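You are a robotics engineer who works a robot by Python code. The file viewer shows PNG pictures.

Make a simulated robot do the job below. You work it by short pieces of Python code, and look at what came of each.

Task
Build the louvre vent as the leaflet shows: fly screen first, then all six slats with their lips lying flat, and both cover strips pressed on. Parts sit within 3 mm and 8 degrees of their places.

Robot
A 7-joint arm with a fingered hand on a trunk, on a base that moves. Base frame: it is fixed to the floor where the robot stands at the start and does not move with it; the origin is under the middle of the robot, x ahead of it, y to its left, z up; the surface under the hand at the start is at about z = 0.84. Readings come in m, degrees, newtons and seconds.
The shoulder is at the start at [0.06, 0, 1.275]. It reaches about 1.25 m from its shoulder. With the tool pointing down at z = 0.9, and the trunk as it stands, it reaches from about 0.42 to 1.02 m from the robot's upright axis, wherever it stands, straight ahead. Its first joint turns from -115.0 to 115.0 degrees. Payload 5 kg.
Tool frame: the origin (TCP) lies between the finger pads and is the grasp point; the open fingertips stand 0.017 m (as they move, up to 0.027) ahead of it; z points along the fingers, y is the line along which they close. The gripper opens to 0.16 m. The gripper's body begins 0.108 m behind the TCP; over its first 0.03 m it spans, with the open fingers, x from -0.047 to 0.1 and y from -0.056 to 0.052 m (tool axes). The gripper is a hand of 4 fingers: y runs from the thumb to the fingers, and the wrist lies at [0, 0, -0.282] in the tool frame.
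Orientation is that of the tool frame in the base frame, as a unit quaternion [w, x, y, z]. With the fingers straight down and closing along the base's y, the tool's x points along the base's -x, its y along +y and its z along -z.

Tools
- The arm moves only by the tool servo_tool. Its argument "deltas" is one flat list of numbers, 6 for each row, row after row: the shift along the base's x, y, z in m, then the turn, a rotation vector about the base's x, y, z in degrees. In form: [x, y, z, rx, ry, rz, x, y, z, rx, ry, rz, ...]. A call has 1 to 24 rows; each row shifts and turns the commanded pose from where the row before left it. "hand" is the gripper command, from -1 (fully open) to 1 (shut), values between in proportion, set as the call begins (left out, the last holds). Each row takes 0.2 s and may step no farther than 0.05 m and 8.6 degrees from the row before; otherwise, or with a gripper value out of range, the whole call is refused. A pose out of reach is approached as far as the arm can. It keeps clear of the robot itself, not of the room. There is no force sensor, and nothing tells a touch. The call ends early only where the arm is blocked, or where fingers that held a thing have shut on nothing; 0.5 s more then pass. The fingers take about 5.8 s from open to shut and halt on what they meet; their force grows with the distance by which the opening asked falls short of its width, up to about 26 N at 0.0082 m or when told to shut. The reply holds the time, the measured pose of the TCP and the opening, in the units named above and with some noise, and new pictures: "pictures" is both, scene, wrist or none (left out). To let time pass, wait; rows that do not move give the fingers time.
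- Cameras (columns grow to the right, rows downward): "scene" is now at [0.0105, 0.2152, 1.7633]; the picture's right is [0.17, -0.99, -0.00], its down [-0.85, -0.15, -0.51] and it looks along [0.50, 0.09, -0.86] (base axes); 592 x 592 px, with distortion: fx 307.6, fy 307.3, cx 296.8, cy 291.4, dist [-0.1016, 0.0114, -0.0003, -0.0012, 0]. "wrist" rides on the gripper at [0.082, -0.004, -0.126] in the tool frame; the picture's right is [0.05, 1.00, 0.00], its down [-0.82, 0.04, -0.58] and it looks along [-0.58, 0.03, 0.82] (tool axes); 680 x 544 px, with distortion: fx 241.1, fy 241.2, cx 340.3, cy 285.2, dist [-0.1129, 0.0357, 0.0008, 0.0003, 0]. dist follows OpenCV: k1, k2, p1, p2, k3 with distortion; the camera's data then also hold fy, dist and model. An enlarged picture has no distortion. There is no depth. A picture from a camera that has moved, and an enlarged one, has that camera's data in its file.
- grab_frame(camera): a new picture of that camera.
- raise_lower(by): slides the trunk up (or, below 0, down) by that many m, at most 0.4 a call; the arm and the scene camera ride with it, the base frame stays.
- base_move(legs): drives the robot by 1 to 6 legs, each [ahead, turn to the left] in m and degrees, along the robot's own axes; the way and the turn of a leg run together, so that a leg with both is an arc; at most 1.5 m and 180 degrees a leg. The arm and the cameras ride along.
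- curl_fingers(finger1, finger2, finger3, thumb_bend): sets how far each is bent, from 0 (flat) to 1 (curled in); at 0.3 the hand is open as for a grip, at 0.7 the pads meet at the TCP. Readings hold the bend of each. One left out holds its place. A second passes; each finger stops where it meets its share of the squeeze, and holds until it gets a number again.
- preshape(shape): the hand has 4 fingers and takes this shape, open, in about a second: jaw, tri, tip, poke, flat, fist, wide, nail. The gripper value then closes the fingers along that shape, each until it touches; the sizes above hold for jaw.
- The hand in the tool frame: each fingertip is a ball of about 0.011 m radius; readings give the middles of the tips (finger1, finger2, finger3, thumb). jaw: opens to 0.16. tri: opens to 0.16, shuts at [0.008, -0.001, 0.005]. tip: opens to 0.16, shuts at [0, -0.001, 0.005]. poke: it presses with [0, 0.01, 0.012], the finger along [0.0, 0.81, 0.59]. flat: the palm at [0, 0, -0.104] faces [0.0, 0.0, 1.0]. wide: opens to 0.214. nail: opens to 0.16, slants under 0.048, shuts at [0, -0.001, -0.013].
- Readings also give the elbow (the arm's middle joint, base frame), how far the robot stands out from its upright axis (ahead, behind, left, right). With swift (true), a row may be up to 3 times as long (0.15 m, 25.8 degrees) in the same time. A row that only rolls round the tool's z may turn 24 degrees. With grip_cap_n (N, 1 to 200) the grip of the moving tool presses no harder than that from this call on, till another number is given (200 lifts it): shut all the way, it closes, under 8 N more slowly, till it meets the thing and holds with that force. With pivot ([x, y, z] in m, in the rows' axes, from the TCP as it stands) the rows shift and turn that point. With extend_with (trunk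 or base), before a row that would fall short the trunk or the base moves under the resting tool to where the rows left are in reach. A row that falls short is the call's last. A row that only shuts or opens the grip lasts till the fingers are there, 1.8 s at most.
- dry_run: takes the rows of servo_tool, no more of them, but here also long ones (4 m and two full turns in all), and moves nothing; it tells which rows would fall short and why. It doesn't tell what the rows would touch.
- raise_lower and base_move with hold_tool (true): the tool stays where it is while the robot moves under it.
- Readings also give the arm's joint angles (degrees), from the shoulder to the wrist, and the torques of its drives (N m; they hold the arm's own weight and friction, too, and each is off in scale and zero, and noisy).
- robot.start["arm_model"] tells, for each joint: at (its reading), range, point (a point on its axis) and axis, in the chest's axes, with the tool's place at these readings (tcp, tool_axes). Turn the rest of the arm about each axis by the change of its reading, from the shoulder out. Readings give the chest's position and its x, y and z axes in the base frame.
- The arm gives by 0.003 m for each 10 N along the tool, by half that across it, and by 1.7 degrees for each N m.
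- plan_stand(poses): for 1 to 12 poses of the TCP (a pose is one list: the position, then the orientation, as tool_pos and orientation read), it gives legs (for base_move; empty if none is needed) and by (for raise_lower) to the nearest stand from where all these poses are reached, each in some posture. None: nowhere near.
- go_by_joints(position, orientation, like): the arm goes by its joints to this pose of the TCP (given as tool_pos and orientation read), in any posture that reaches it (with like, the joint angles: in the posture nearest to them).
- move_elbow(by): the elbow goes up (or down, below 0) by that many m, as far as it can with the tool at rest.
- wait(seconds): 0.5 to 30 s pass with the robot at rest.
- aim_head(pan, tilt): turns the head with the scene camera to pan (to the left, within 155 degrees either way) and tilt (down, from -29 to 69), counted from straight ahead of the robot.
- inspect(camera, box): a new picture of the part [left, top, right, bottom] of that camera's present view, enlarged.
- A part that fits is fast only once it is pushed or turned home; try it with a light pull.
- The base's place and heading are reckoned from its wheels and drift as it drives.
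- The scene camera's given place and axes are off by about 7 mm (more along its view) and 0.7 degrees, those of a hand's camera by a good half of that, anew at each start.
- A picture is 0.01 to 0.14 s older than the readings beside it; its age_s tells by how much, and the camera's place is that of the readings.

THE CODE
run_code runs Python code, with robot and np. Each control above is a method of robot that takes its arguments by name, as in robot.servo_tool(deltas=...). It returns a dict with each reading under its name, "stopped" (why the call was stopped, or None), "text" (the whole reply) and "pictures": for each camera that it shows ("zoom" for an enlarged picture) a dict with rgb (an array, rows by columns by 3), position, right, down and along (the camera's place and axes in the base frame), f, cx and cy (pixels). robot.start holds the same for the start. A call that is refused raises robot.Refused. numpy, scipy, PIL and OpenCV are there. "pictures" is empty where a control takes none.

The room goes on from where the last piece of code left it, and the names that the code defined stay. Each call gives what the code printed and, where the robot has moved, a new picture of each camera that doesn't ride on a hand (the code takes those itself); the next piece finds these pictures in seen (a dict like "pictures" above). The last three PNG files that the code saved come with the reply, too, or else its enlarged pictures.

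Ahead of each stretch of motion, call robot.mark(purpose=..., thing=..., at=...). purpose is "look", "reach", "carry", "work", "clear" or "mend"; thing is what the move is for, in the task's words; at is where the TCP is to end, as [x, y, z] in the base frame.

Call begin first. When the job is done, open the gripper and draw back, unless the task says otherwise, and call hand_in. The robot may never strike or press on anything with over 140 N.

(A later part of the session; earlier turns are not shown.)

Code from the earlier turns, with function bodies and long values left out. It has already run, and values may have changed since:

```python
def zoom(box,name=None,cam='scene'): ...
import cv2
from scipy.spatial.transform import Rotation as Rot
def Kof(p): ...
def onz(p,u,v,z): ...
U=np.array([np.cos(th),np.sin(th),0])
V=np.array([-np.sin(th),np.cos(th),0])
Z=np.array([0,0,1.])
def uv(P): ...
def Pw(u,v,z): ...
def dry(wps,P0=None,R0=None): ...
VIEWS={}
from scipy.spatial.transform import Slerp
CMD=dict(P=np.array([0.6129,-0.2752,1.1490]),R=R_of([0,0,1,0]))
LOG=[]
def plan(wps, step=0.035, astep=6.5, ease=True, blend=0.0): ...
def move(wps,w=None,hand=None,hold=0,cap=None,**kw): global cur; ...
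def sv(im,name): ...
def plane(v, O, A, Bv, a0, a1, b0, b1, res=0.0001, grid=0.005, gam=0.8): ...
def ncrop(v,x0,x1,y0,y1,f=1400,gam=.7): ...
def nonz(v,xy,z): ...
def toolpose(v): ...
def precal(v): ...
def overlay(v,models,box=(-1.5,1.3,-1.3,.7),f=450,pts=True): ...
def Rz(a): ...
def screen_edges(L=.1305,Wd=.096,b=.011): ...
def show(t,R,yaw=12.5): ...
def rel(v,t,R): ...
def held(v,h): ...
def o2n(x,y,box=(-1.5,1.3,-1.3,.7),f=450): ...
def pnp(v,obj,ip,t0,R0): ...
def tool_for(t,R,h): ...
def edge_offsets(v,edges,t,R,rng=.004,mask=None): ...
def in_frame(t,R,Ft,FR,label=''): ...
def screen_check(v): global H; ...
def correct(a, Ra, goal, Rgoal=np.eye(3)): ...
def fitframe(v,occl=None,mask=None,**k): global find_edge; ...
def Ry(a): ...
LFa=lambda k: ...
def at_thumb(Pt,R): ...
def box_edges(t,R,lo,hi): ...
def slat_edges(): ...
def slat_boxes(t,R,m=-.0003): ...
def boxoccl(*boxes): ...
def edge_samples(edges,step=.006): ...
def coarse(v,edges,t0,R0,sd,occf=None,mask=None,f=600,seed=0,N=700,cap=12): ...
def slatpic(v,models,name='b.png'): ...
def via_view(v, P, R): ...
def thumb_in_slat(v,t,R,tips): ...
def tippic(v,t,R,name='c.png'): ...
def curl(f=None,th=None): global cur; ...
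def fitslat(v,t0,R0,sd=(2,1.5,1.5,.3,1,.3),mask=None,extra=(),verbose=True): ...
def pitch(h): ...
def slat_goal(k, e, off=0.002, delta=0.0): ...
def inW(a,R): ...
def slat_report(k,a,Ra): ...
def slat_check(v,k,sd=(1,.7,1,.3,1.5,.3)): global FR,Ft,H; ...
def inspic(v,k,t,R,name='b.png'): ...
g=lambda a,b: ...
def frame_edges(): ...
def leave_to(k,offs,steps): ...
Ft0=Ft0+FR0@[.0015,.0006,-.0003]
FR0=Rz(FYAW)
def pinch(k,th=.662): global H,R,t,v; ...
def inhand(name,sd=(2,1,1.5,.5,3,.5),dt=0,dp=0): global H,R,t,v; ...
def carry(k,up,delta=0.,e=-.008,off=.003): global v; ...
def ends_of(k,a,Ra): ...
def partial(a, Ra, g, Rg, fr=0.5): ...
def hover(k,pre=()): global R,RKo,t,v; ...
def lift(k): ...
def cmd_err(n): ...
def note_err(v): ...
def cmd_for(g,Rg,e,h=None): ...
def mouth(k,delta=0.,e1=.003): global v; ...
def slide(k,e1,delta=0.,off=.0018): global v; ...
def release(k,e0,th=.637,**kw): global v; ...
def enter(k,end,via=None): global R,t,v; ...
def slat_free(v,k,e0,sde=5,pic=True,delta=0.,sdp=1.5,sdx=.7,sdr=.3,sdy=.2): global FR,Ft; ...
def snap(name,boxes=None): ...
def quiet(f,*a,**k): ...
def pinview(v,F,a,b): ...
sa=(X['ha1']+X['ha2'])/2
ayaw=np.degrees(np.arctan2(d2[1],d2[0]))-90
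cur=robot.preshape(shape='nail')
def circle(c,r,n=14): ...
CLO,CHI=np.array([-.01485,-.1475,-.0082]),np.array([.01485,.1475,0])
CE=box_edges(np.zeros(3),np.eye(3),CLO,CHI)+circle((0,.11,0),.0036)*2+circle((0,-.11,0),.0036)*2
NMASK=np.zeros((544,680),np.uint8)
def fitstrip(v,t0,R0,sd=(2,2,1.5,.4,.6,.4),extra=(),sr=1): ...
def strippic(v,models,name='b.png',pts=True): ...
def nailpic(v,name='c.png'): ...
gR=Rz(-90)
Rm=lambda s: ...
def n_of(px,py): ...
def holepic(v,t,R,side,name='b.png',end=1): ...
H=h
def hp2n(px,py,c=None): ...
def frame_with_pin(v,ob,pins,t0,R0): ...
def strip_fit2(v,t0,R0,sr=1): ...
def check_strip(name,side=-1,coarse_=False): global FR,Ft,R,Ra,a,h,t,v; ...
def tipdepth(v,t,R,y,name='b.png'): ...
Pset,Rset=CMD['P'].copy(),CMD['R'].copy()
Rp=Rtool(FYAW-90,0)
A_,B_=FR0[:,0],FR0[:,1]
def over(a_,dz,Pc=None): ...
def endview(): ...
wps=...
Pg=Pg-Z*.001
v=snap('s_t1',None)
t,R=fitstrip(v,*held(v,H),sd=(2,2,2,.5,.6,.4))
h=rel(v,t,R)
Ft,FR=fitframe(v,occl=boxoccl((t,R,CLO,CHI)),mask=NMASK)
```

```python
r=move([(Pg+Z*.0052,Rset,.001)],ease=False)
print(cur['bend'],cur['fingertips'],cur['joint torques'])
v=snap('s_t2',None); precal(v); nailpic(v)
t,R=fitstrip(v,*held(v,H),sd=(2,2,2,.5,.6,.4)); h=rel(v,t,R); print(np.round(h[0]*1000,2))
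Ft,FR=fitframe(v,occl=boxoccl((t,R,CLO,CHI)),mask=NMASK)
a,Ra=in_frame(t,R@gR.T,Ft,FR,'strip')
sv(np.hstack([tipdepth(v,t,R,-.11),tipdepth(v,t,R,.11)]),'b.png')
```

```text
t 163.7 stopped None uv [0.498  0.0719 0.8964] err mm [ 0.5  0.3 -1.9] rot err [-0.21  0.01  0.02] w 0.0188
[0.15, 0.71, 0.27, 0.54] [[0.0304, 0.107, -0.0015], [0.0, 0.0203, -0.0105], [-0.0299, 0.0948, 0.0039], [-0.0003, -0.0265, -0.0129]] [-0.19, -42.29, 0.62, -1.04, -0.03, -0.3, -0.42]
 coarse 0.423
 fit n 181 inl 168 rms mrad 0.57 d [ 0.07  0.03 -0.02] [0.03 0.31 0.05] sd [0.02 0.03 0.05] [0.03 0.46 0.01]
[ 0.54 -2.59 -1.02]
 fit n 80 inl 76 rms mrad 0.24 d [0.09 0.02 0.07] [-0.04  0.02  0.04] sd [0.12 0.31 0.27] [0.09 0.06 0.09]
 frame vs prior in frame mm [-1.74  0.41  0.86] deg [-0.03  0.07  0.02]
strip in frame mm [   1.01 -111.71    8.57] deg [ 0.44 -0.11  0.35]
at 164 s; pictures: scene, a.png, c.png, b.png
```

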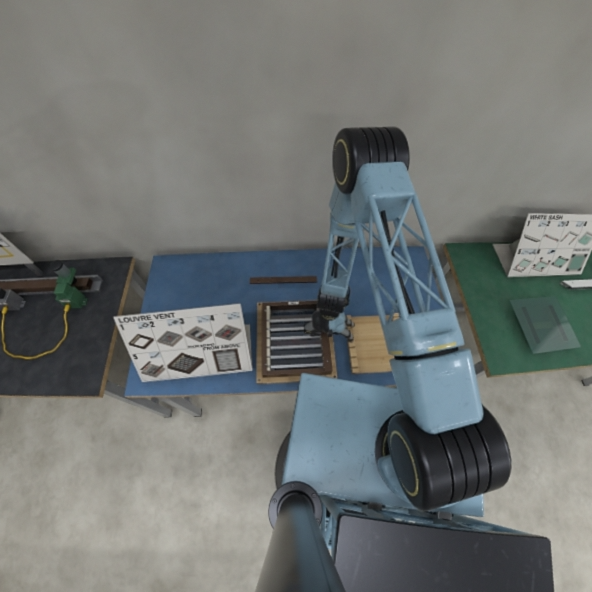

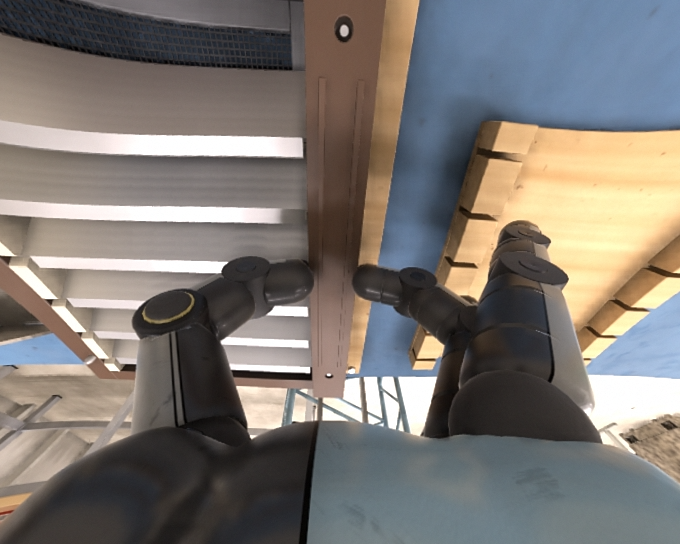

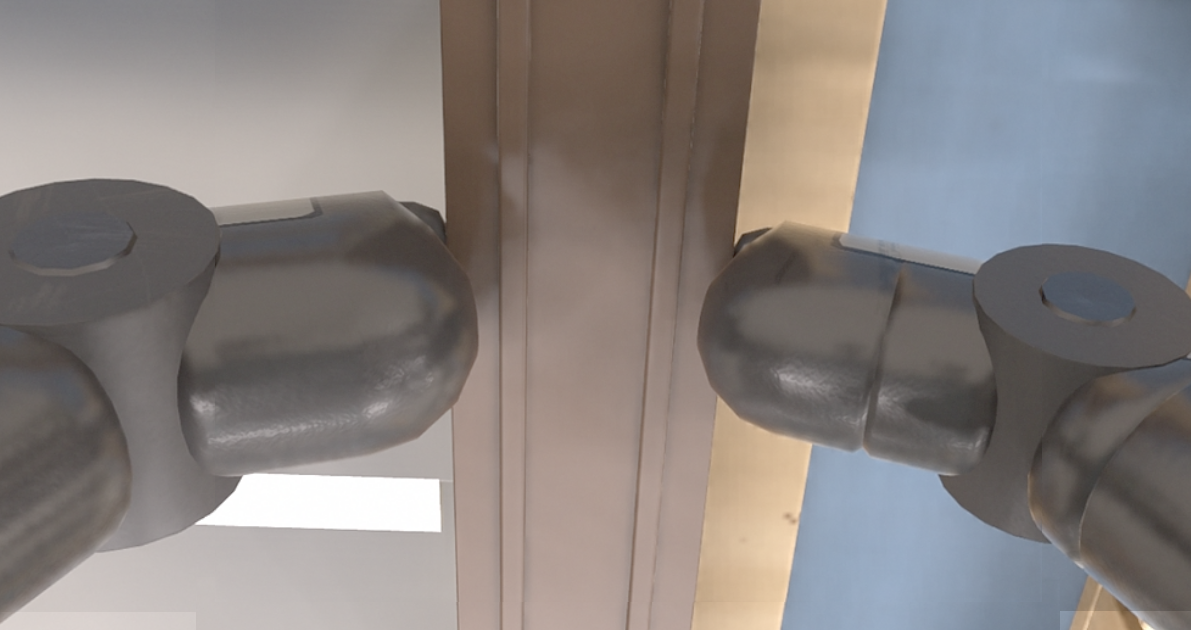

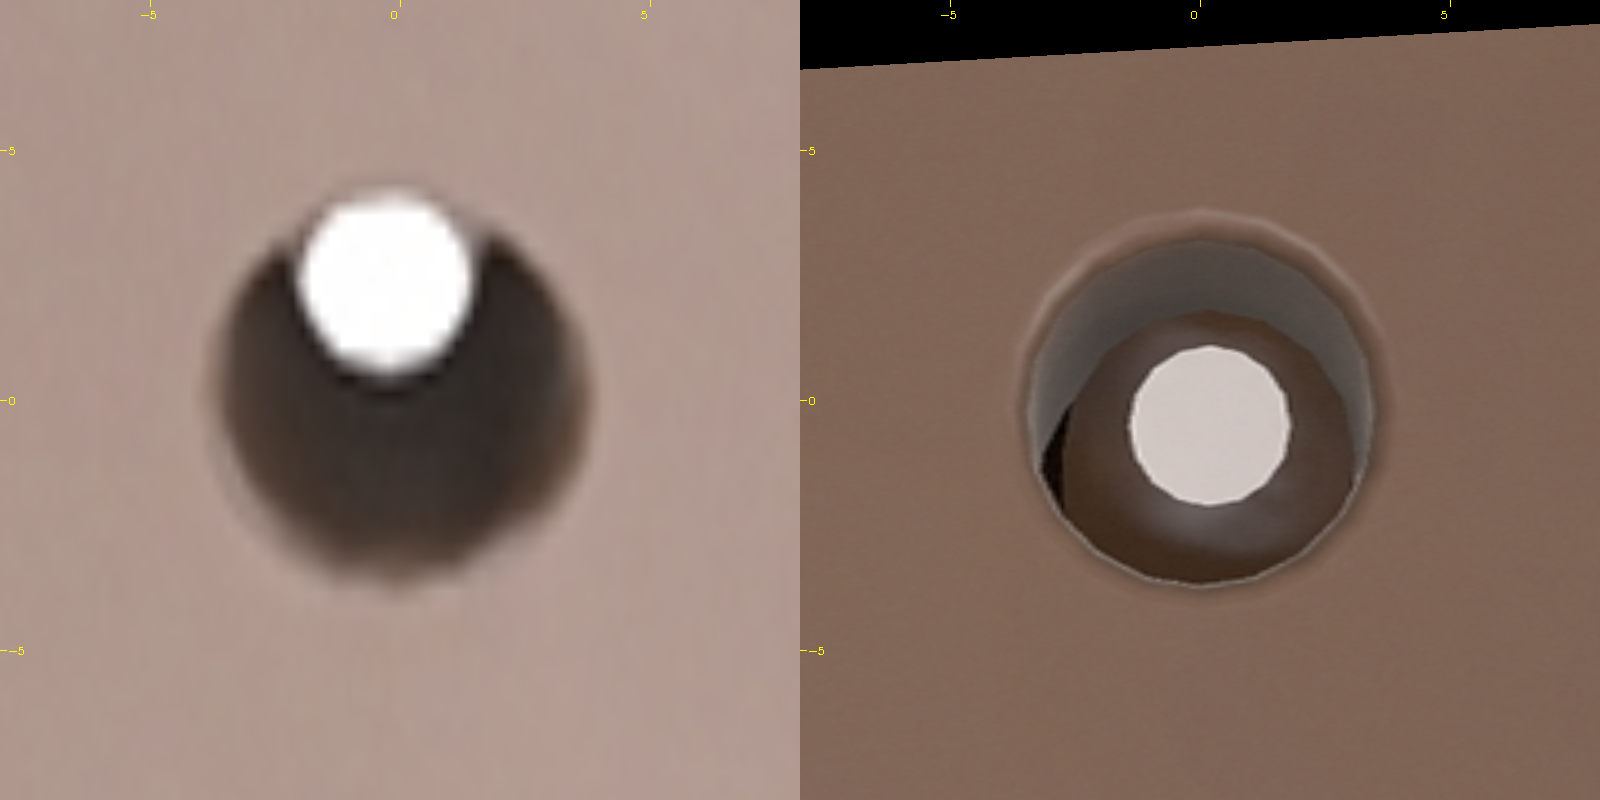

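```python
zs=zoom([195,285,305,395],'a.png')
zoom([295,270,375,350],'b.png')
vv=VIEWS['s_p0']; im,f=ncrop(VIEWS['s_hov1'],-1.75,-.9,-.4,.7,f=700,gam=.7); sv(im,'c.png')
```

```text
at 164 s; pictures: a.png, b.png, c.png
```

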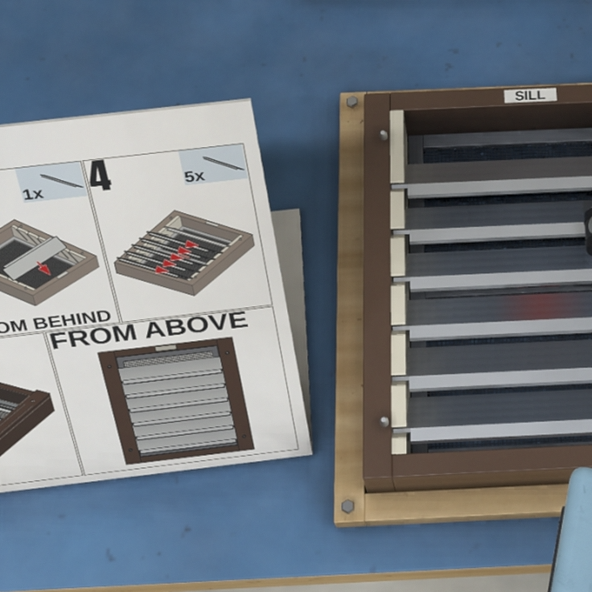

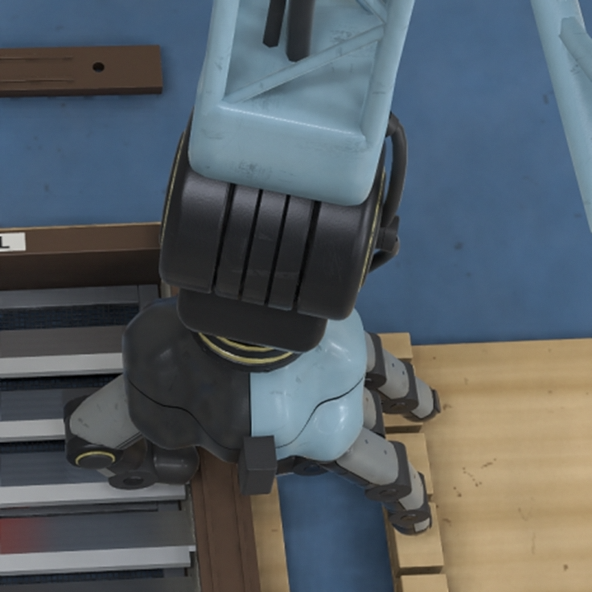

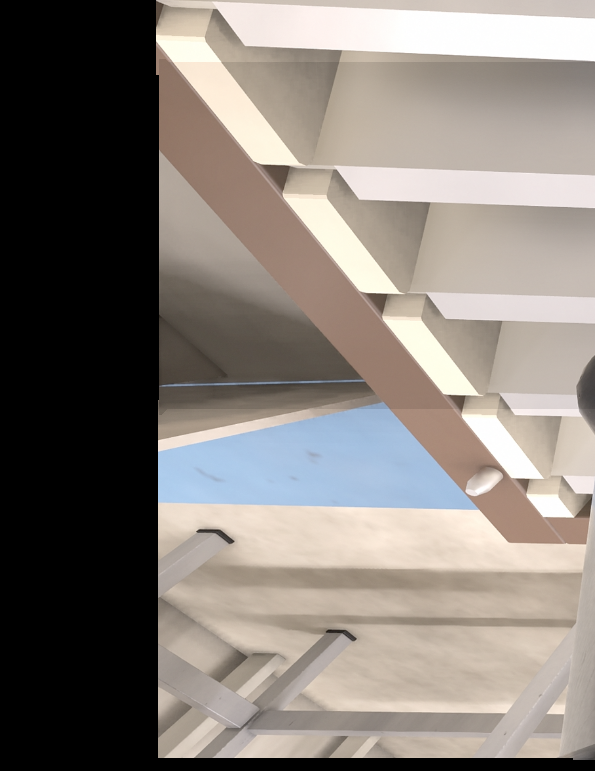

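```python
ims=[]
for nm in ('s_p0','s_t2','s_p3'):
    vv=VIEWS[nm]; precal(vv)
    ims.append(plane(vv,Pw(0,0,.865),-V,U,-.03,.09,.33,.62,.0004,grid=.02))
sv(np.hstack(ims),'b.png')
zs=zoom([295,270,375,350])
for nm,p,z in (('palmL',(122,345),1.03),('palmR',(367,345),1.03),('palm near-left',(135,425),1.02),('knuckle',(63,440),.955),('tip1',(432,403),.897),('tip3',(415,520),.892),('wristL',(160,250),1.17),('wristR',(368,270),1.17)):
    print(nm,np.round(uv(onz(zs,*p,z))-uv(np.array(cur['tool_pos'])),4))
zoom([335,305,365,350],'c.png')
for c,r_ in LOG[-22:]: print(r_['t'],r_['tool_pos'][2],r_['width'],r_['bend'])
```

```text
palmL [0.0213 0.0626 0.1336]
palmR [ 0.0158 -0.0533  0.1336]
palm near-left [-0.0156  0.0588  0.1236]
knuckle [0.0064 0.09   0.0586]
tip1 [ 0.0432 -0.1096  0.0006]
tip3 [-0.02   -0.0925 -0.0044]
wristL [-0.0032  0.0545  0.2736]
wristR [-0.0166 -0.0305  0.2736]
122.4 0.9206 0.0236 [0.76, 0.77, 0.77, 0.66]
125.0 0.919 0.0363 [0.66, 0.66, 0.66, 0.65]
126.5 0.9184 0.0374 [0.66, 0.66, 0.66, 0.65]
127.5 0.9558 0.0367 [0.65, 0.65, 0.65, 0.66]
133.2 0.8935 0.0411 [0.01, 0.64, 0.01, 0.5]
134.8 0.8426 0.0411 [0.01, 0.64, 0.01, 0.5]
135.5 0.841 0.0411 [0.01, 0.64, 0.01, 0.5]
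137.2 0.843 0.0236 [0.1, 0.7, 0.1, 0.53]
138.3 0.8576 0.0204 [0.21, 0.71, 0.23, 0.54]
142.7 0.9105 0.0205 [0.27, 0.71, 0.27, 0.54]
144.0 0.9033 0.0205 [0.27, 0.71, 0.27, 0.54]
145.5 0.8975 0.0197 [0.27, 0.71, 0.27, 0.54]
146.4 0.8952 0.0208 [0.27, 0.71, 0.27, 0.54]
148.9 0.9095 0.0327 [0.02, 0.67, 0.01, 0.52]
151.2 0.9029 0.0 [0.07, 0.75, 0.06, 0.85]
152.7 0.8956 0.0 [0.22, 0.77, 0.21, 0.87]
153.8 0.8946 0.0 [0.27, 0.77, 0.27, 0.89]
158.3 0.8925 0.0052 [0.06, 0.77, 0.04, 0.91]
161.2 0.8941 0.0366 [0.01, 0.66, 0.02, 0.51]
162.1 0.8939 0.0233 [0.01, 0.7, 0.02, 0.55]
163.2 0.896 0.0192 [0.17, 0.71, 0.2, 0.54]
163.7 0.8964 0.0188 [0.15, 0.71, 0.27, 0.54]
at 164 s; pictures: b.png, c.png
```

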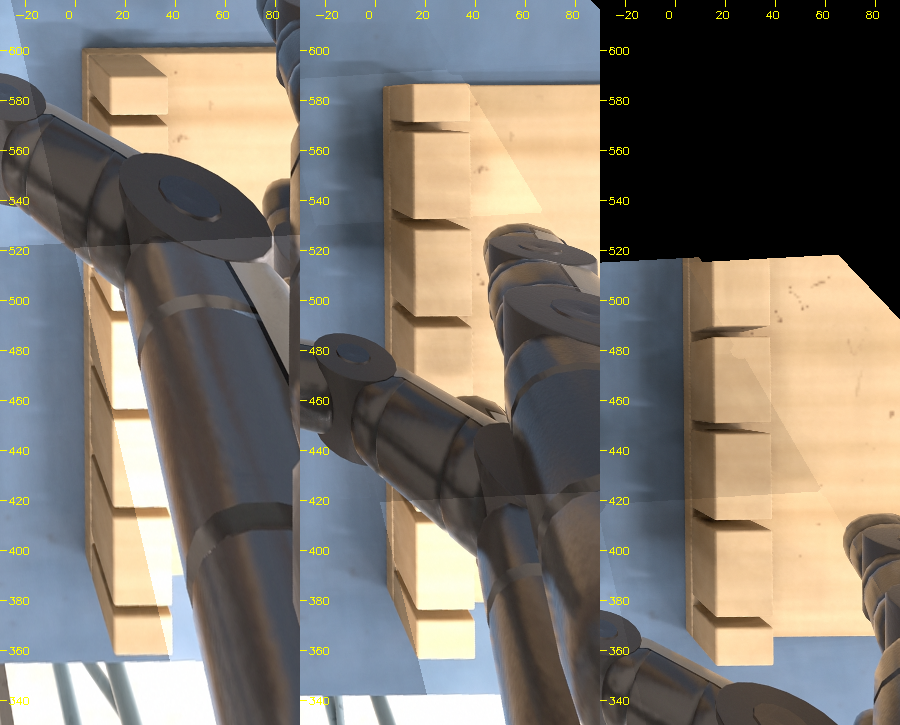

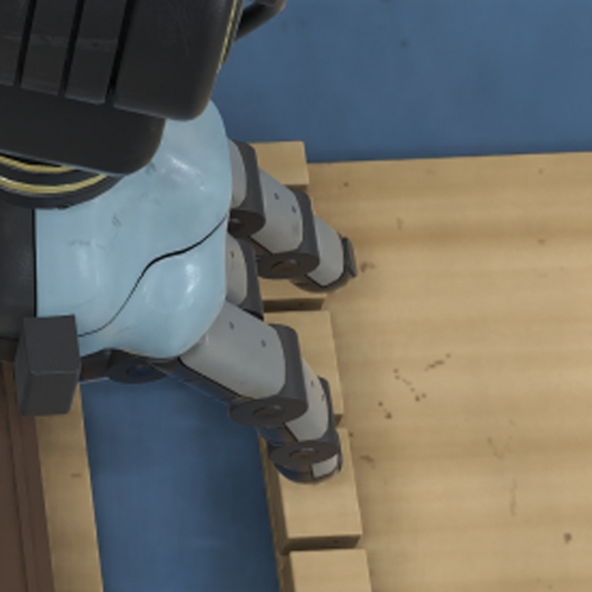

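```python
zs=zoom([195,285,305,395])
L0,L1=Pw(.377,.352,.85),Pw(.528,.366,1.105)
print(np.round(uv(onz(zs,312,455,.85)),4),np.round(uv(onz(zs,251,98,1.105)),4), np.round(uv(onz(zs,0,492,.85)),4),'pins',np.round(uv(onz(zs,384,134,.894)),4),np.round(uv(onz(zs,384,421,.894)),4))
ex=onz(zs,0,492,.85)-onz(zs,312,455,.85); ex/=np.linalg.norm(ex); ey=L1-L0; LL=np.linalg.norm(ey); ey/=LL; ex-=ey*(ex@ey); ex/=np.linalg.norm(ex); ez=np.cross(ex,ey)
def dleaf(P):
    q=np.c_[(P-L0)@ex,(P-L0)@ey,(P-L0)@ez]; return np.linalg.norm(q-np.clip(q,[0,-.01,-.005],[.45,LL,.005]),axis=1)
def handpts(k=.073):
    pts=[];rr=[]
    for a_ in np.linspace(0,2*np.pi,60):
        c,s=np.cos(a_),np.sin(a_)
        for z in np.linspace(-.167,-.104,6): pts.append([.05*np.sign(c)*abs(c)**.6,.06*np.sign(s)*abs(s)**.6,z]); rr.append(0)
    for s in np.linspace(0,1,10):
        pts.append(np.array([0,-.045,-.115])*(1-s)+s*np.array([0,-k,-.058])); rr.append(.018)
        pts.append(np.array([0,-.028,-.014])*(1-s)+s*np.array([0,-k,-.058])); rr.append(.014)
        pts.append([0,0,-.167-.08*s]); rr.append(.04)
        pts.append([.09*s,0,-.13]); rr.append(.03)
    pts.append([0,0,-.282]); rr.append(.062)
    return np.array(pts,float),np.array(rr)
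def clear_(P,R,k=.073):
    p,r_=handpts(k); d=dleaf(P+p@R.T)-r_; i=d.argmin(); return round(d[i]*1000,1),np.round(p[i],3)
H0R=np.array([[0,1,0],[1,0,0],[0,0,-1.]])
def Hfor(off,th,side=0):
    Rt=Rot.from_rotvec([-th,0,0],degrees=True).as_matrix()@Rot.from_rotvec([0,side,0],degrees=True).as_matrix()@H0R   # tool in strip frame
    P=np.array([.002,off,-.002]); return -Rt.T@P,Rt.T
for off in (0,.015,.025,.04):
    for th in (0,8,12):
        P,Rr=tool_for(*inW(np.array([0,.113,.009]),gR),Hfor(off,th))
        print(off,th,np.round(uv(P),3),np.round(uv(P-Rr[:,2]*.282),3),clear_(P,Rr,.078),clear_(P+Z*.018,Rr,.078)[0])
P=Ft0+FR0@[-.112,.111,.008]; print('near press',clear_(P,Rp,.066),clear_(P+Z*.02,Rp,.066))
```

```text
[0.3915 0.3597 0.85  ] [0.5429 0.3696 1.105 ] [0.3758 0.5779 0.85  ] pins [0.6224 0.3055 0.894 ] [0.4    0.3048 0.894 ]
0 0 [0.499 0.299 0.894] [0.499 0.299 1.176] (np.float64(3.4), array([-0.015, -0.06 , -0.129])) 1.1
0 8 [0.499 0.299 0.894] [0.538 0.299 1.173] (np.float64(5.4), array([-0.015, -0.06 , -0.167])) 5.1
0 12 [0.499 0.299 0.894] [0.557 0.299 1.17 ] (np.float64(7.3), array([-0.026, -0.058, -0.167])) 6.4
0.015 0 [0.514 0.299 0.894] [0.514 0.299 1.176] (np.float64(4.7), array([-0.015, -0.06 , -0.154])) 4.7
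0.015 8 [0.514 0.299 0.894] [0.553 0.299 1.173] (np.float64(7.6), array([-0.026, -0.058, -0.167])) 6.9
0.015 12 [0.514 0.299 0.894] [0.572 0.299 1.17 ] (np.float64(11.9), array([-0.034, -0.054, -0.167])) 8.8
0.025 0 [0.524 0.299 0.894] [0.524 0.299 1.176] (np.float64(5.5), array([-0.015, -0.06 , -0.167])) 5.6
0.025 8 [0.524 0.299 0.894] [0.563 0.299 1.173] (np.float64(11.1), array([-0.03 , -0.056, -0.167])) 8.5
0.025 12 [0.524 0.299 0.894] [0.582 0.299 1.17 ] (np.float64(16.8), array([-0.037, -0.052, -0.167])) 12.4
0.04 0 [0.539 0.299 0.894] [0.539 0.299 1.176] (np.float64(8.4), array([-0.026, -0.058, -0.167])) 7.0
0.04 8 [0.539 0.299 0.894] [0.578 0.299 1.173] (np.float64(18.7), array([-0.037, -0.052, -0.167])) 13.7
0.04 12 [0.539 0.299 0.894] [0.597 0.299 1.17 ] (np.float64(26.1), array([-0.04 , -0.049, -0.167])) 19.9
near press (np.float64(15.1), array([ 0.   , -0.041, -0.029])) (np.float64(24.2), array([ 0.   , -0.036, -0.024]))
at 164 s; pictures: 1724_zoom.png
```

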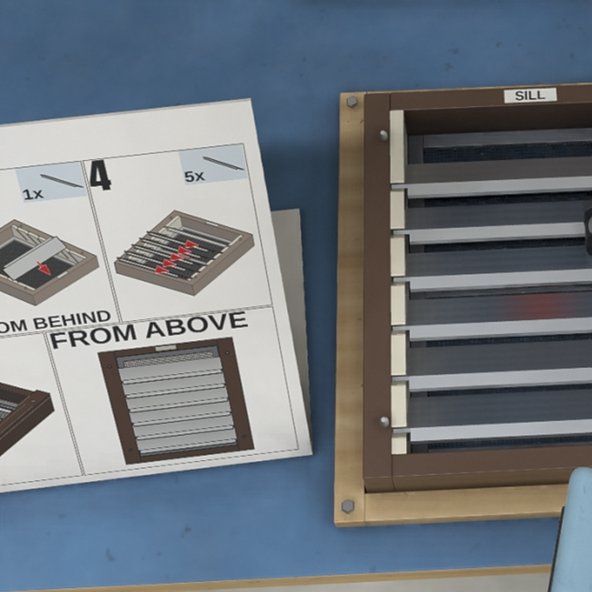

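```python
Ha=Hfor(.020,10); Ra0=Rz(ayaw)
Pk,Rk=tool_for(sa,Ra0,Ha); Pk[2]=.8385+.0055
print(uv(Pk))
P0,R0=CMD['P'].copy(),CMD['R'].copy()
sl=Slerp([0,1],Rot.from_matrix([R0,Rk])); Rm=lambda s:sl(s).as_matrix()
Ph=Pk+Z*.045
Pe,Re=tool_for(*inW(np.array([0,.113,.009]),gR),Ha)
print(dry([(P0+Z*.04,R0),(Ph+Z*.04,Rm(.9)),(Pk,Rk),(Ph+Z*.04,Rk),(Pe+Z*.03,Re),(Pe,Re)],P0,R0))
robot.mark(purpose='clear',thing='cover strip',at=[float(x) for x in P0+Z*.012])
r=move([(P0-Z*.001,R0,.0005),(P0+Z*.012,R0,.007)],w=.042,cap=200,ease=False)
robot.mark(purpose='reach',thing='second cover strip',at=[float(x) for x in Pk])
mid=lambda s,z:np.r_[(P0+(Pk-P0)*s)[:2],z]
r=move([(mid(.08,.935),Rm(.08),.02),(mid(.9,.928),Rm(.9),.035),(Ph,Rk,.02)],blend=1.0,astep=7.5)
print(cur['bend'],cur['fingertips'])
v=snap('a0',None); precal(v)
t,R=fitstrip(v,sa,Ra0,sd=(3,3,1.5,.3,.3,.8)); in_frame(t,R,sa,Ra0,'strip a vs prior')
strippic(v,[(CE,t,R,(255,0,0))])
```

```text
[0.7803 0.247  0.844 ]
every row is in reach
fingertips at the last pose, as now bent (base frame): [[0.495, 0.307, 0.89], [0.448, 0.386, 0.905], [0.433, 0.306, 0.896], [0.438, 0.431, 0.907]]
t 166.2 stopped None uv [0.4979 0.0722 0.9116] err mm [0.4 0.6 1.3] rot err [-0.09  0.    0.02] w 0.0417
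t 169.8 stopped None uv [0.7811 0.249  0.8886] err mm [ 0.9  2.  -0.4] rot err [-0.1   0.06 -0.11] w 0.0417
[0.02, 0.64, 0.02, 0.5] [[0.0298, 0.124, -0.0148], [-0.0004, 0.0318, -0.0117], [-0.0295, 0.1237, -0.0153], [0.0, -0.0334, -0.0142]]
 coarse 0.457
 fit n 200 inl 197 rms mrad 0.46 d [ 0.03 -0.03  0.18] [0.05 0.21 0.  ] sd [0.02 0.02 0.08] [0.04 0.6  0.01]
strip a vs prior in frame mm [0.05 0.01 0.23] deg [ 0.09  0.23 -0.04]
at 170 s; pictures: scene, a.png, b.png
```

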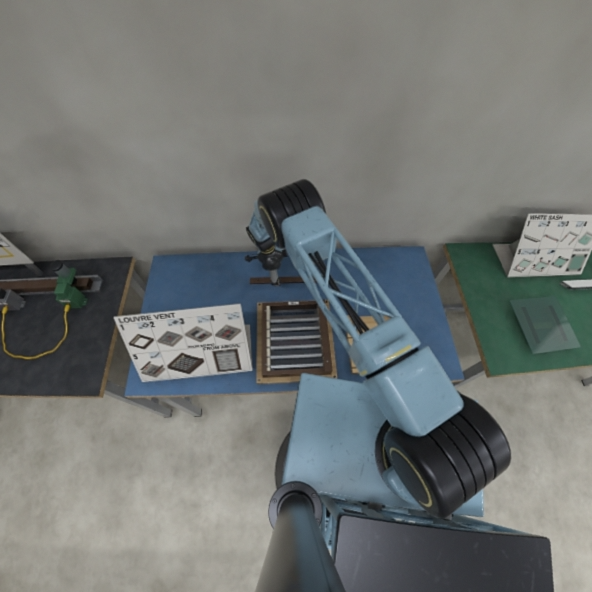

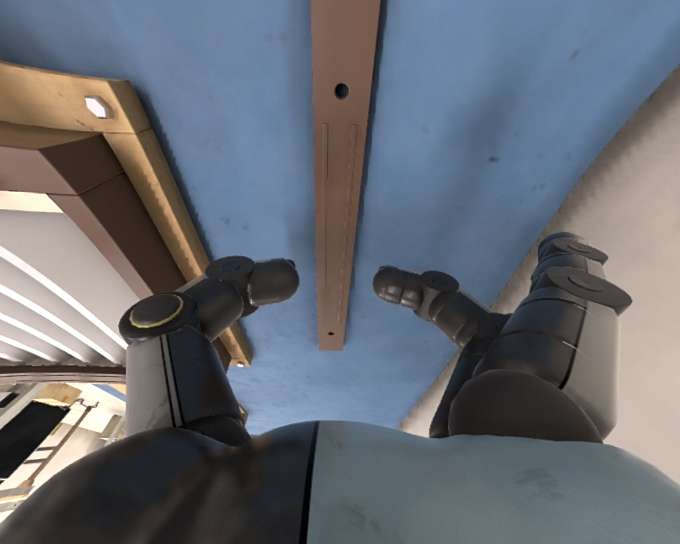

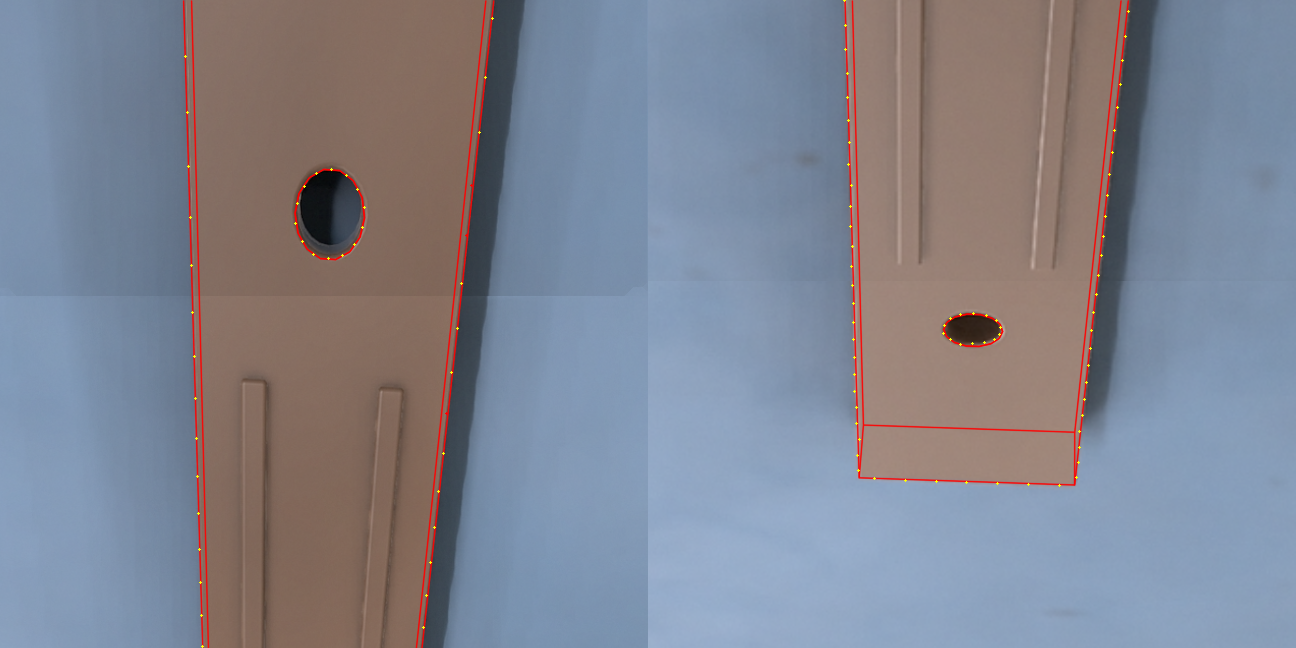

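```python
Pk2,Rk2=tool_for(t,Rz(ayaw-.04),Ha); Pk2[2]=t[2]-.0035
Pk2,Rk2=via_view(v,Pk2,Rk2)
r=move([(Pk2+Z*.008,Rk2,.012),(Pk2,Rk2,.004)],blend=.5)
print(cur['bend'],cur['fingertips'],cur['joint torques'])
v=snap('a1',None); precal(v)
t,R=fitstrip(v,t,R,sd=(1.5,1.5,1.5,.3,.3,.4)); h=rel(v,t,R); print(np.round(h[0]*1000,2),np.round(Ha[0]*1000,2)); in_frame(*toolpose(v),t,R,'TCP in strip')
nailpic(v)
```

```text
t 171.4 stopped None uv [0.7805 0.2445 0.8441] err mm [ 0.8 -0.2 -0.1] rot err [-0.2  -0.    0.02] w 0.0417
[0.02, 0.64, 0.02, 0.5] [[0.0298, 0.124, -0.0148], [-0.0004, 0.0318, -0.0117], [-0.0295, 0.1237, -0.0153], [0.0, -0.0334, -0.0142]] [1.85, -53.93, -2.17, -9.83, -0.17, 0.09, -0.4]
 coarse 0.451
 fit n 190 inl 183 rms mrad 0.45 d [ 0.05 -0.05  0.03] [-0.02  0.2   0.01] sd [0.02 0.01 0.04] [0.02 0.42 0.01]
[-19.17  -1.5    1.41] [-20.04  -2.     1.5 ]
TCP in strip in frame mm [ 1.56 19.12 -1.98] deg [121.92 121.57 -10.34]
at 171 s; pictures: scene, a.png, c.png
```

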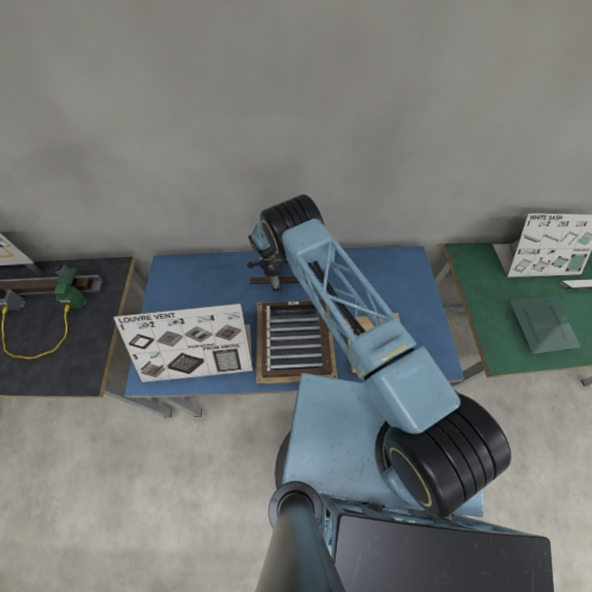

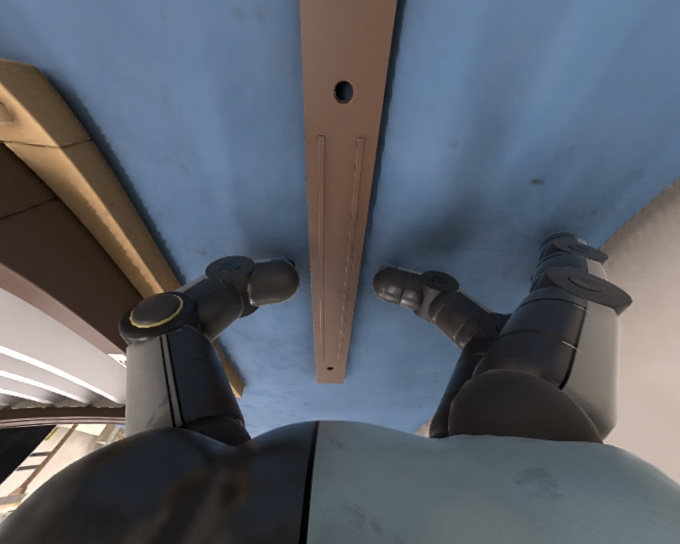

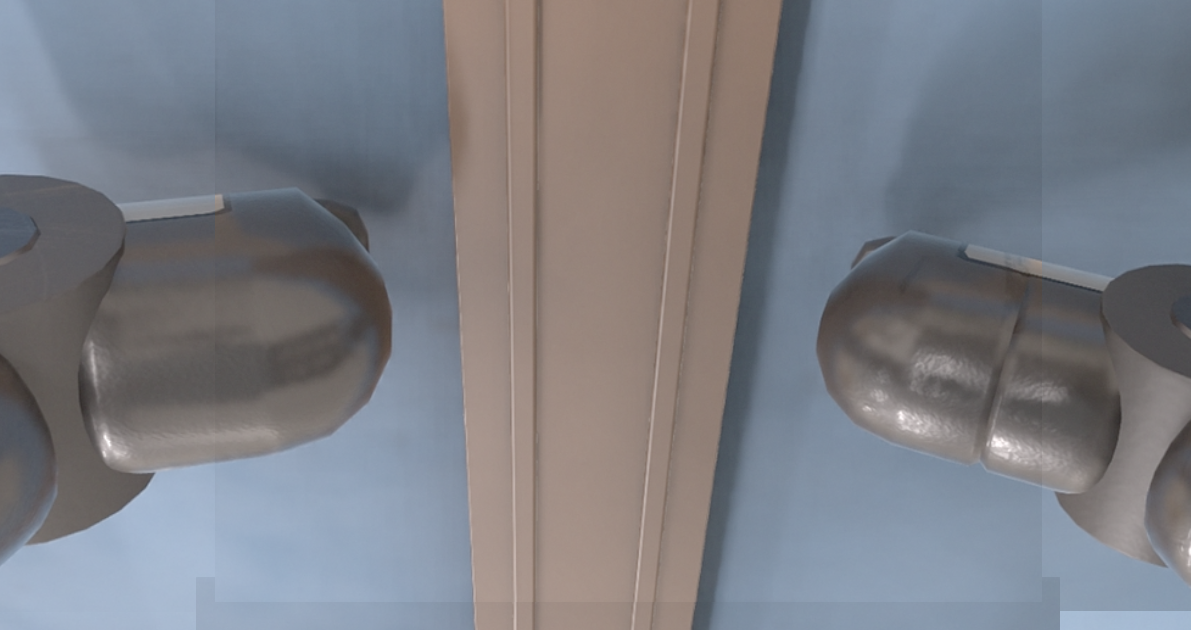

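```python
Pk3=CMD['P']-Z*.002
r=move([(Pk3,Rk2)],w=.016,cap=10,hold=5)
print(cur['bend'],cur['fingertips'],cur['joint torques'])
v=snap('a2',None); precal(v)
t,R=fitstrip(v,t,R,sd=(1.5,1.5,1.5,.3,.3,.4)); H=rel(v,t,R); in_frame(*toolpose(v),t,R,'TCP in strip')
nailpic(v)
if cur['width']>.018:
    robot.mark(purpose='carry',thing='second cover strip',at=[float(x) for x in Pe])
    r=move([(Pk3+Z*.018,Rk2,.005)])
    print(cur['bend'],cur['fingertips'],cur['joint torques'])
    v=snap('a3',None); precal(v)
    t,R=fitstrip(v,*held(v,H),sd=(1.5,1.5,2.5,1.5,.5,.4)); h=rel(v,t,R); in_frame(*toolpose(v),t,R,'TCP in strip'); print(np.round(Rot.from_matrix(H[1].T@h[1]).as_rotvec(degrees=True),2), uv(t))
    strippic(v,[(CE,t,R,(255,0,0))]); nailpic(v)
```

```text
t 173.1 stopped None uv [0.7812 0.246  0.845 ] err mm [1.4 1.3 2.8] rot err [ 0.05 -0.7  -0.17] w 0.0226
[0.09, 0.7, 0.2, 0.54] [[0.03, 0.1162, -0.0087], [0.0007, 0.0211, -0.0121], [-0.0304, 0.104, -0.0018], [0.0006, -0.0252, -0.0142]] [-0.16, -48.45, -1.93, -8.56, -0.07, 0.58, -0.4]
 coarse 0.451
 fit n 191 inl 184 rms mrad 0.45 d [ 0.04 -0.03  0.15] [0.04 0.03 0.02] sd [0.02 0.01 0.04] [0.02 0.41 0.01]
TCP in strip in frame mm [ 1.27 19.62 -2.95] deg [121.61 121.55  -9.57]
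t 174.6 stopped None uv [0.7812 0.2451 0.8594] err mm [ 1.4  0.5 -0.8] rot err [-0.03 -0.03 -0.06] w 0.0221
[0.25, 0.7, 0.27, 0.55] [[0.0293, 0.0976, 0.0029], [0.0007, 0.0211, -0.0121], [-0.0301, 0.094, 0.005], [0.0002, -0.0238, -0.0138]] [0.52, -53.22, -2.31, -10.4, 0.1, 0.39, -0.39]
 coarse 0.434
 fit n 190 inl 189 rms mrad 0.52 d [0.03 0.01 0.21] [ 0.1  -0.33 -0.01] sd [0.02 0.01 0.04] [0.02 0.42 0.01]
TCP in strip in frame mm [ 1.34 19.67 -2.48] deg [121.67 121.35 -10.44]
[ 0.44 -0.37  0.16] [0.7789 0.226  0.8631]
at 175 s; pictures: scene, a.png, b.png, c.png
```

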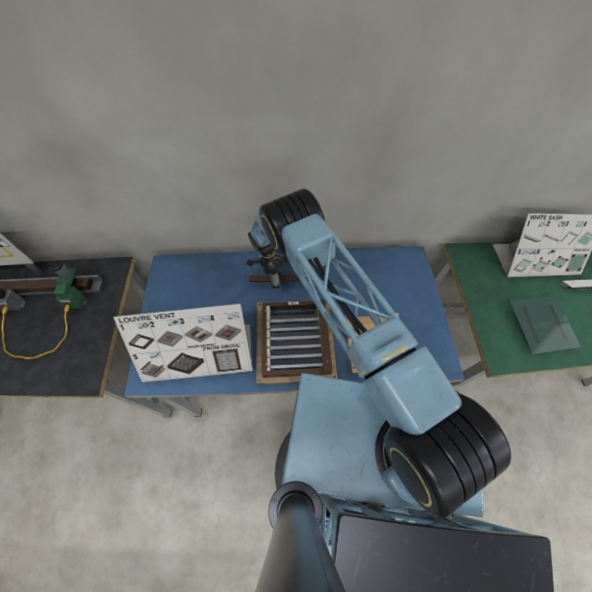

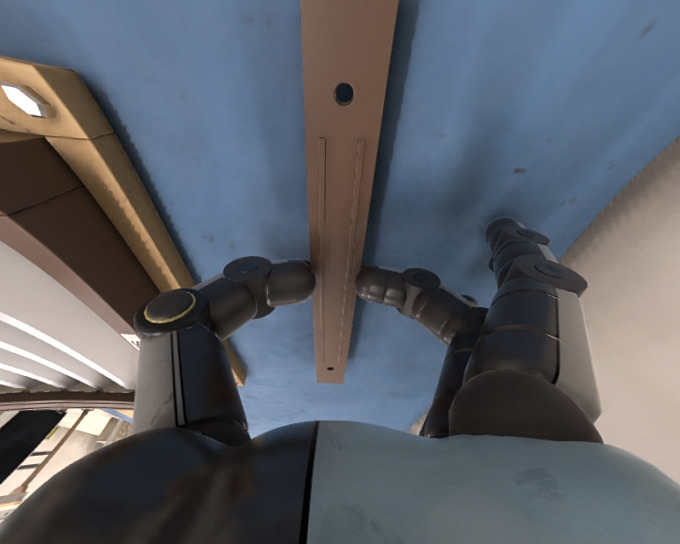

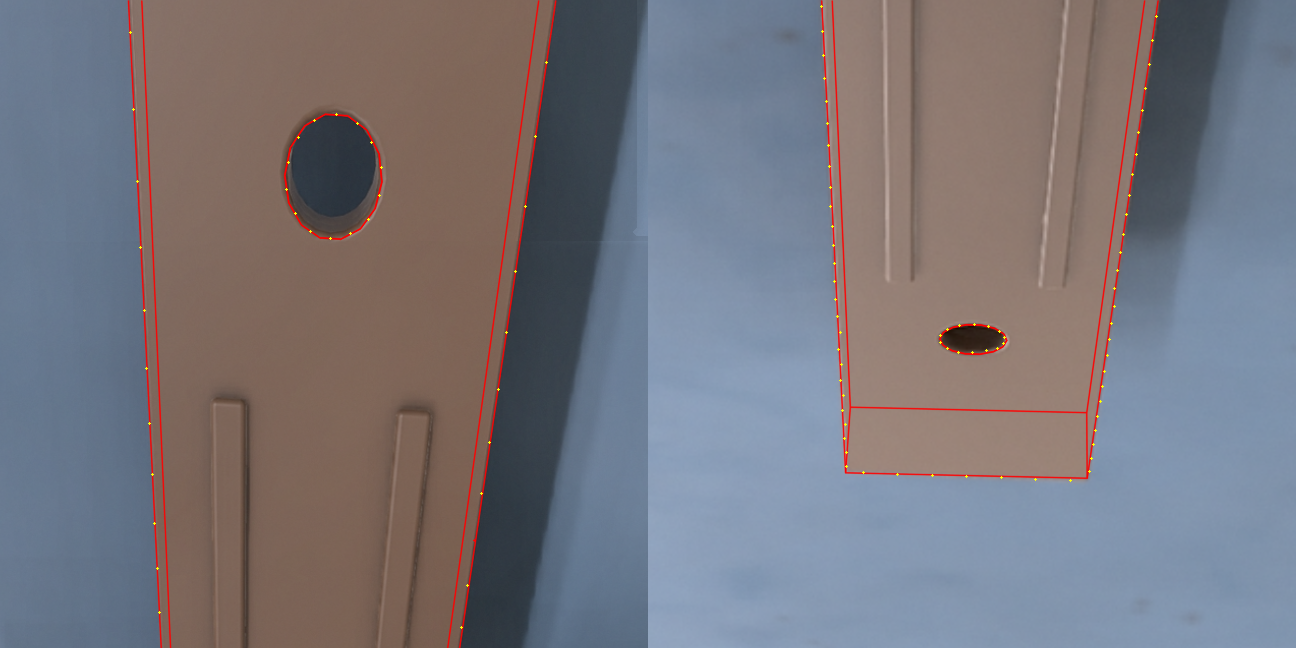

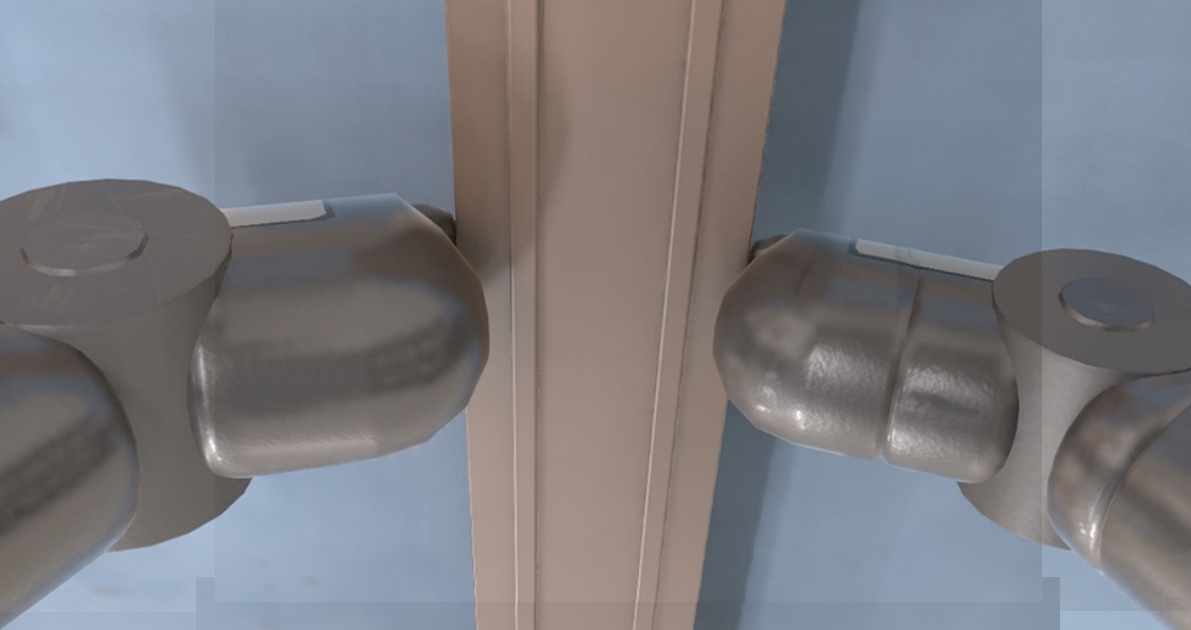

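```python
H=h
P0,R0=CMD['P'].copy(),CMD['R'].copy()
e0_=np.array([1.5,1.0,-1.0,0,0,0])
P1,R1=cmd_for(np.array([0,.113,.009+.016]),gR,e0_)
P2=P1+A_*.035+Z*.014
sl=Slerp([0,1],Rot.from_matrix([R0,R1])); Rm=lambda s:sl(s).as_matrix()
mid=lambda s,z:np.r_[(P0+(P2-P0)*s)[:2],z]
wps=[(P0+Z*.03,R0,.014),(mid(.08,.93),Rm(.08),.02),(P2,R1,.025)]
ps=plan(wps,astep=6.5,blend=1.0)
for P,Rr in ps:
    ts,Rs=P+Rr@H[0],Rr@H[1]
    print(np.round(uv(P),3),clear_(P,Rr)[0],np.round(uv(ts+Rs@[0,-.1475,-.009]),3))
assert min(clear_(P,Rr)[0] for P,Rr in ps)>15
r=move(wps,astep=6.5,blend=1.0)
print(cur['bend'],cur['fingertips'],cur['joint angles'])
zs=zoom([215,255,315,355],'b.png')
v=snap('a4',None); precal(v)
t,R=fitstrip(v,*held(v,H),sd=(1,1,2,1.5,.5,.4)); h=rel(v,t,R); in_frame(*toolpose(v),t,R,'TCP in strip'); print(np.round(Rot.from_matrix(H[1].T@h[1]).as_rotvec(degrees=True),2))
```

```text
[0.78  0.245 0.867] 200.0 [0.777 0.078 0.859]
[0.779 0.245 0.881] 202.2 [0.776 0.078 0.873]
[0.776 0.246 0.897] 203.2 [0.769 0.079 0.889]
[0.768 0.247 0.914] 194.6 [0.753 0.081 0.907]
[0.757 0.25  0.926] 184.4 [0.731 0.085 0.918]
[0.743 0.254 0.93 ] 173.4 [0.697 0.093 0.922]
[0.726 0.257 0.929] 160.3 [0.663 0.103 0.922]
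[0.709 0.261 0.929] 146.0 [0.629 0.115 0.922]
[0.693 0.265 0.928] 131.4 [0.597 0.129 0.921]
[0.676 0.269 0.928] 116.9 [0.565 0.144 0.921]
[0.66  0.273 0.927] 102.7 [0.535 0.161 0.921]
[0.643 0.277 0.927] 88.7 [0.507 0.18  0.92 ]
[0.626 0.281 0.926] 75.1 [0.48 0.2  0.92]
[0.61  0.285 0.926] 61.9 [0.455 0.221 0.92 ]
[0.593 0.289 0.926] 49.0 [0.433 0.243 0.919]
[0.577 0.293 0.925] 36.8 [0.412 0.265 0.919]
[0.56  0.297 0.925] 25.4 [0.393 0.288 0.918]
[0.552 0.299 0.925] 20.3 [0.385 0.299 0.918]
t 178.5 stopped None uv [0.5548 0.2998 0.9252] err mm [2.9 1.1 0.7] rot err [ 0.06 -0.35  0.18] w 0.0221
[0.26, 0.7, 0.27, 0.55] [[0.0303, 0.0959, 0.0048], [0.0007, 0.0211, -0.0121], [-0.0301, 0.094, 0.005], [0.0002, -0.0238, -0.0138]] [-48.7, 69.6, -7.6, 97.5, 29.7, 25.1, 94.5]
 coarse 0.449
 fit n 189 inl 176 rms mrad 0.41 d [-0.05  0.02 -0.01] [-0.06 -1.07 -0.  ] sd [0.02 0.02 0.04] [0.02 0.38 0.01]
TCP in strip in frame mm [ 1.31 19.24 -2.51] deg [121.58 121.25 -12.15]
[ 0.82 -0.78  0.08]
at 178 s; pictures: scene, b.png, a.png
```

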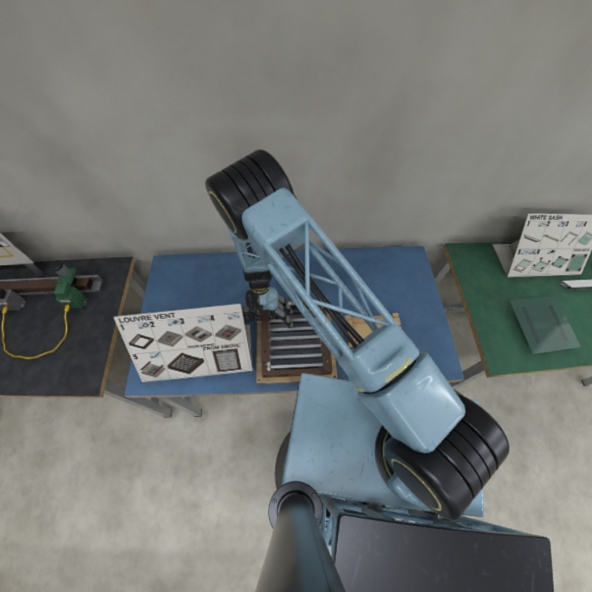

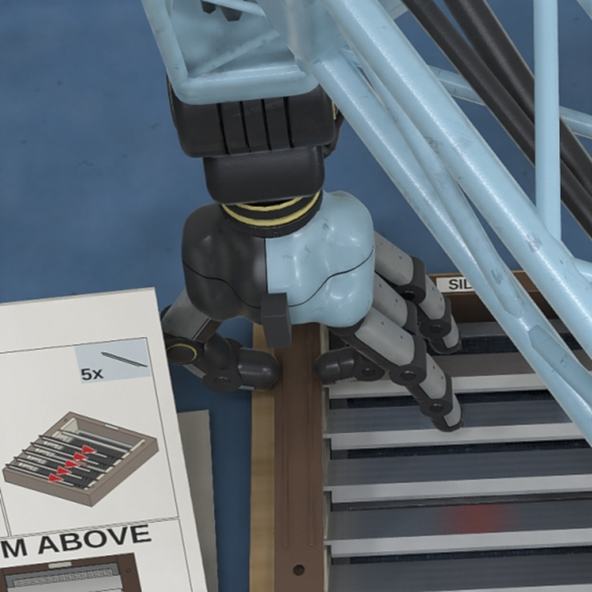

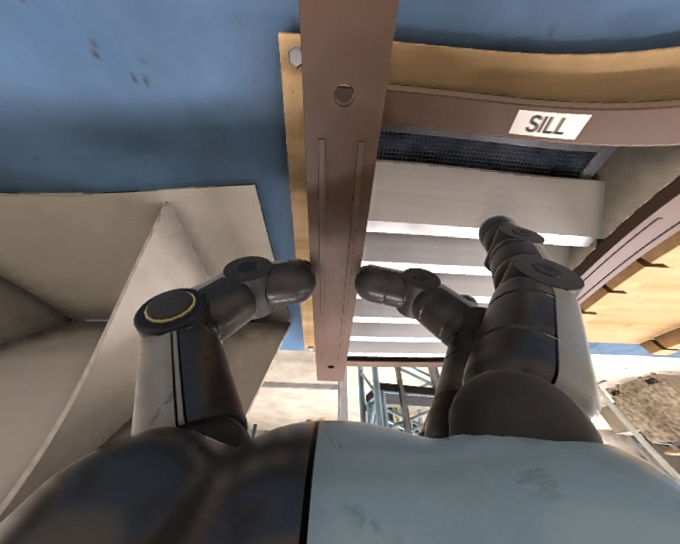

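```python
def fullpx2n(v,px,py):
    p=v['full']; return cv2.undistortPoints(np.array([[[px,py]]],float),Kof(p),np.array(p['dist'],float))[0,0]
for nm,p,z in (('gusset foot',(166,203),.842),('plate corner',(256,185),.842),('leaflet bottom right',(290,322),.845)):
    print(nm,np.round(uv(nonz(v,fullpx2n(v,*p),z)),4))
im=plane(v,Ft0,-FR0[:,1],FR0[:,0],-.17,.17,-.17,.19,.00033,grid=.02); sv(im,'b.png')
in_frame(t,R@gR.T,Ft0,FR0,'strip vs prior frame')
zs=zoom([250,335,290,385],'c.png')
```

```text
gusset foot [0.553 0.457 0.842]
plate corner [0.5709 0.3713 0.842 ]
leaflet bottom right [0.3853 0.3591 0.845 ]
strip vs prior frame in frame mm [ 35.85 115.21  41.14] deg [-0.69 -1.04  0.11]
at 178 s; pictures: b.png, c.png
```

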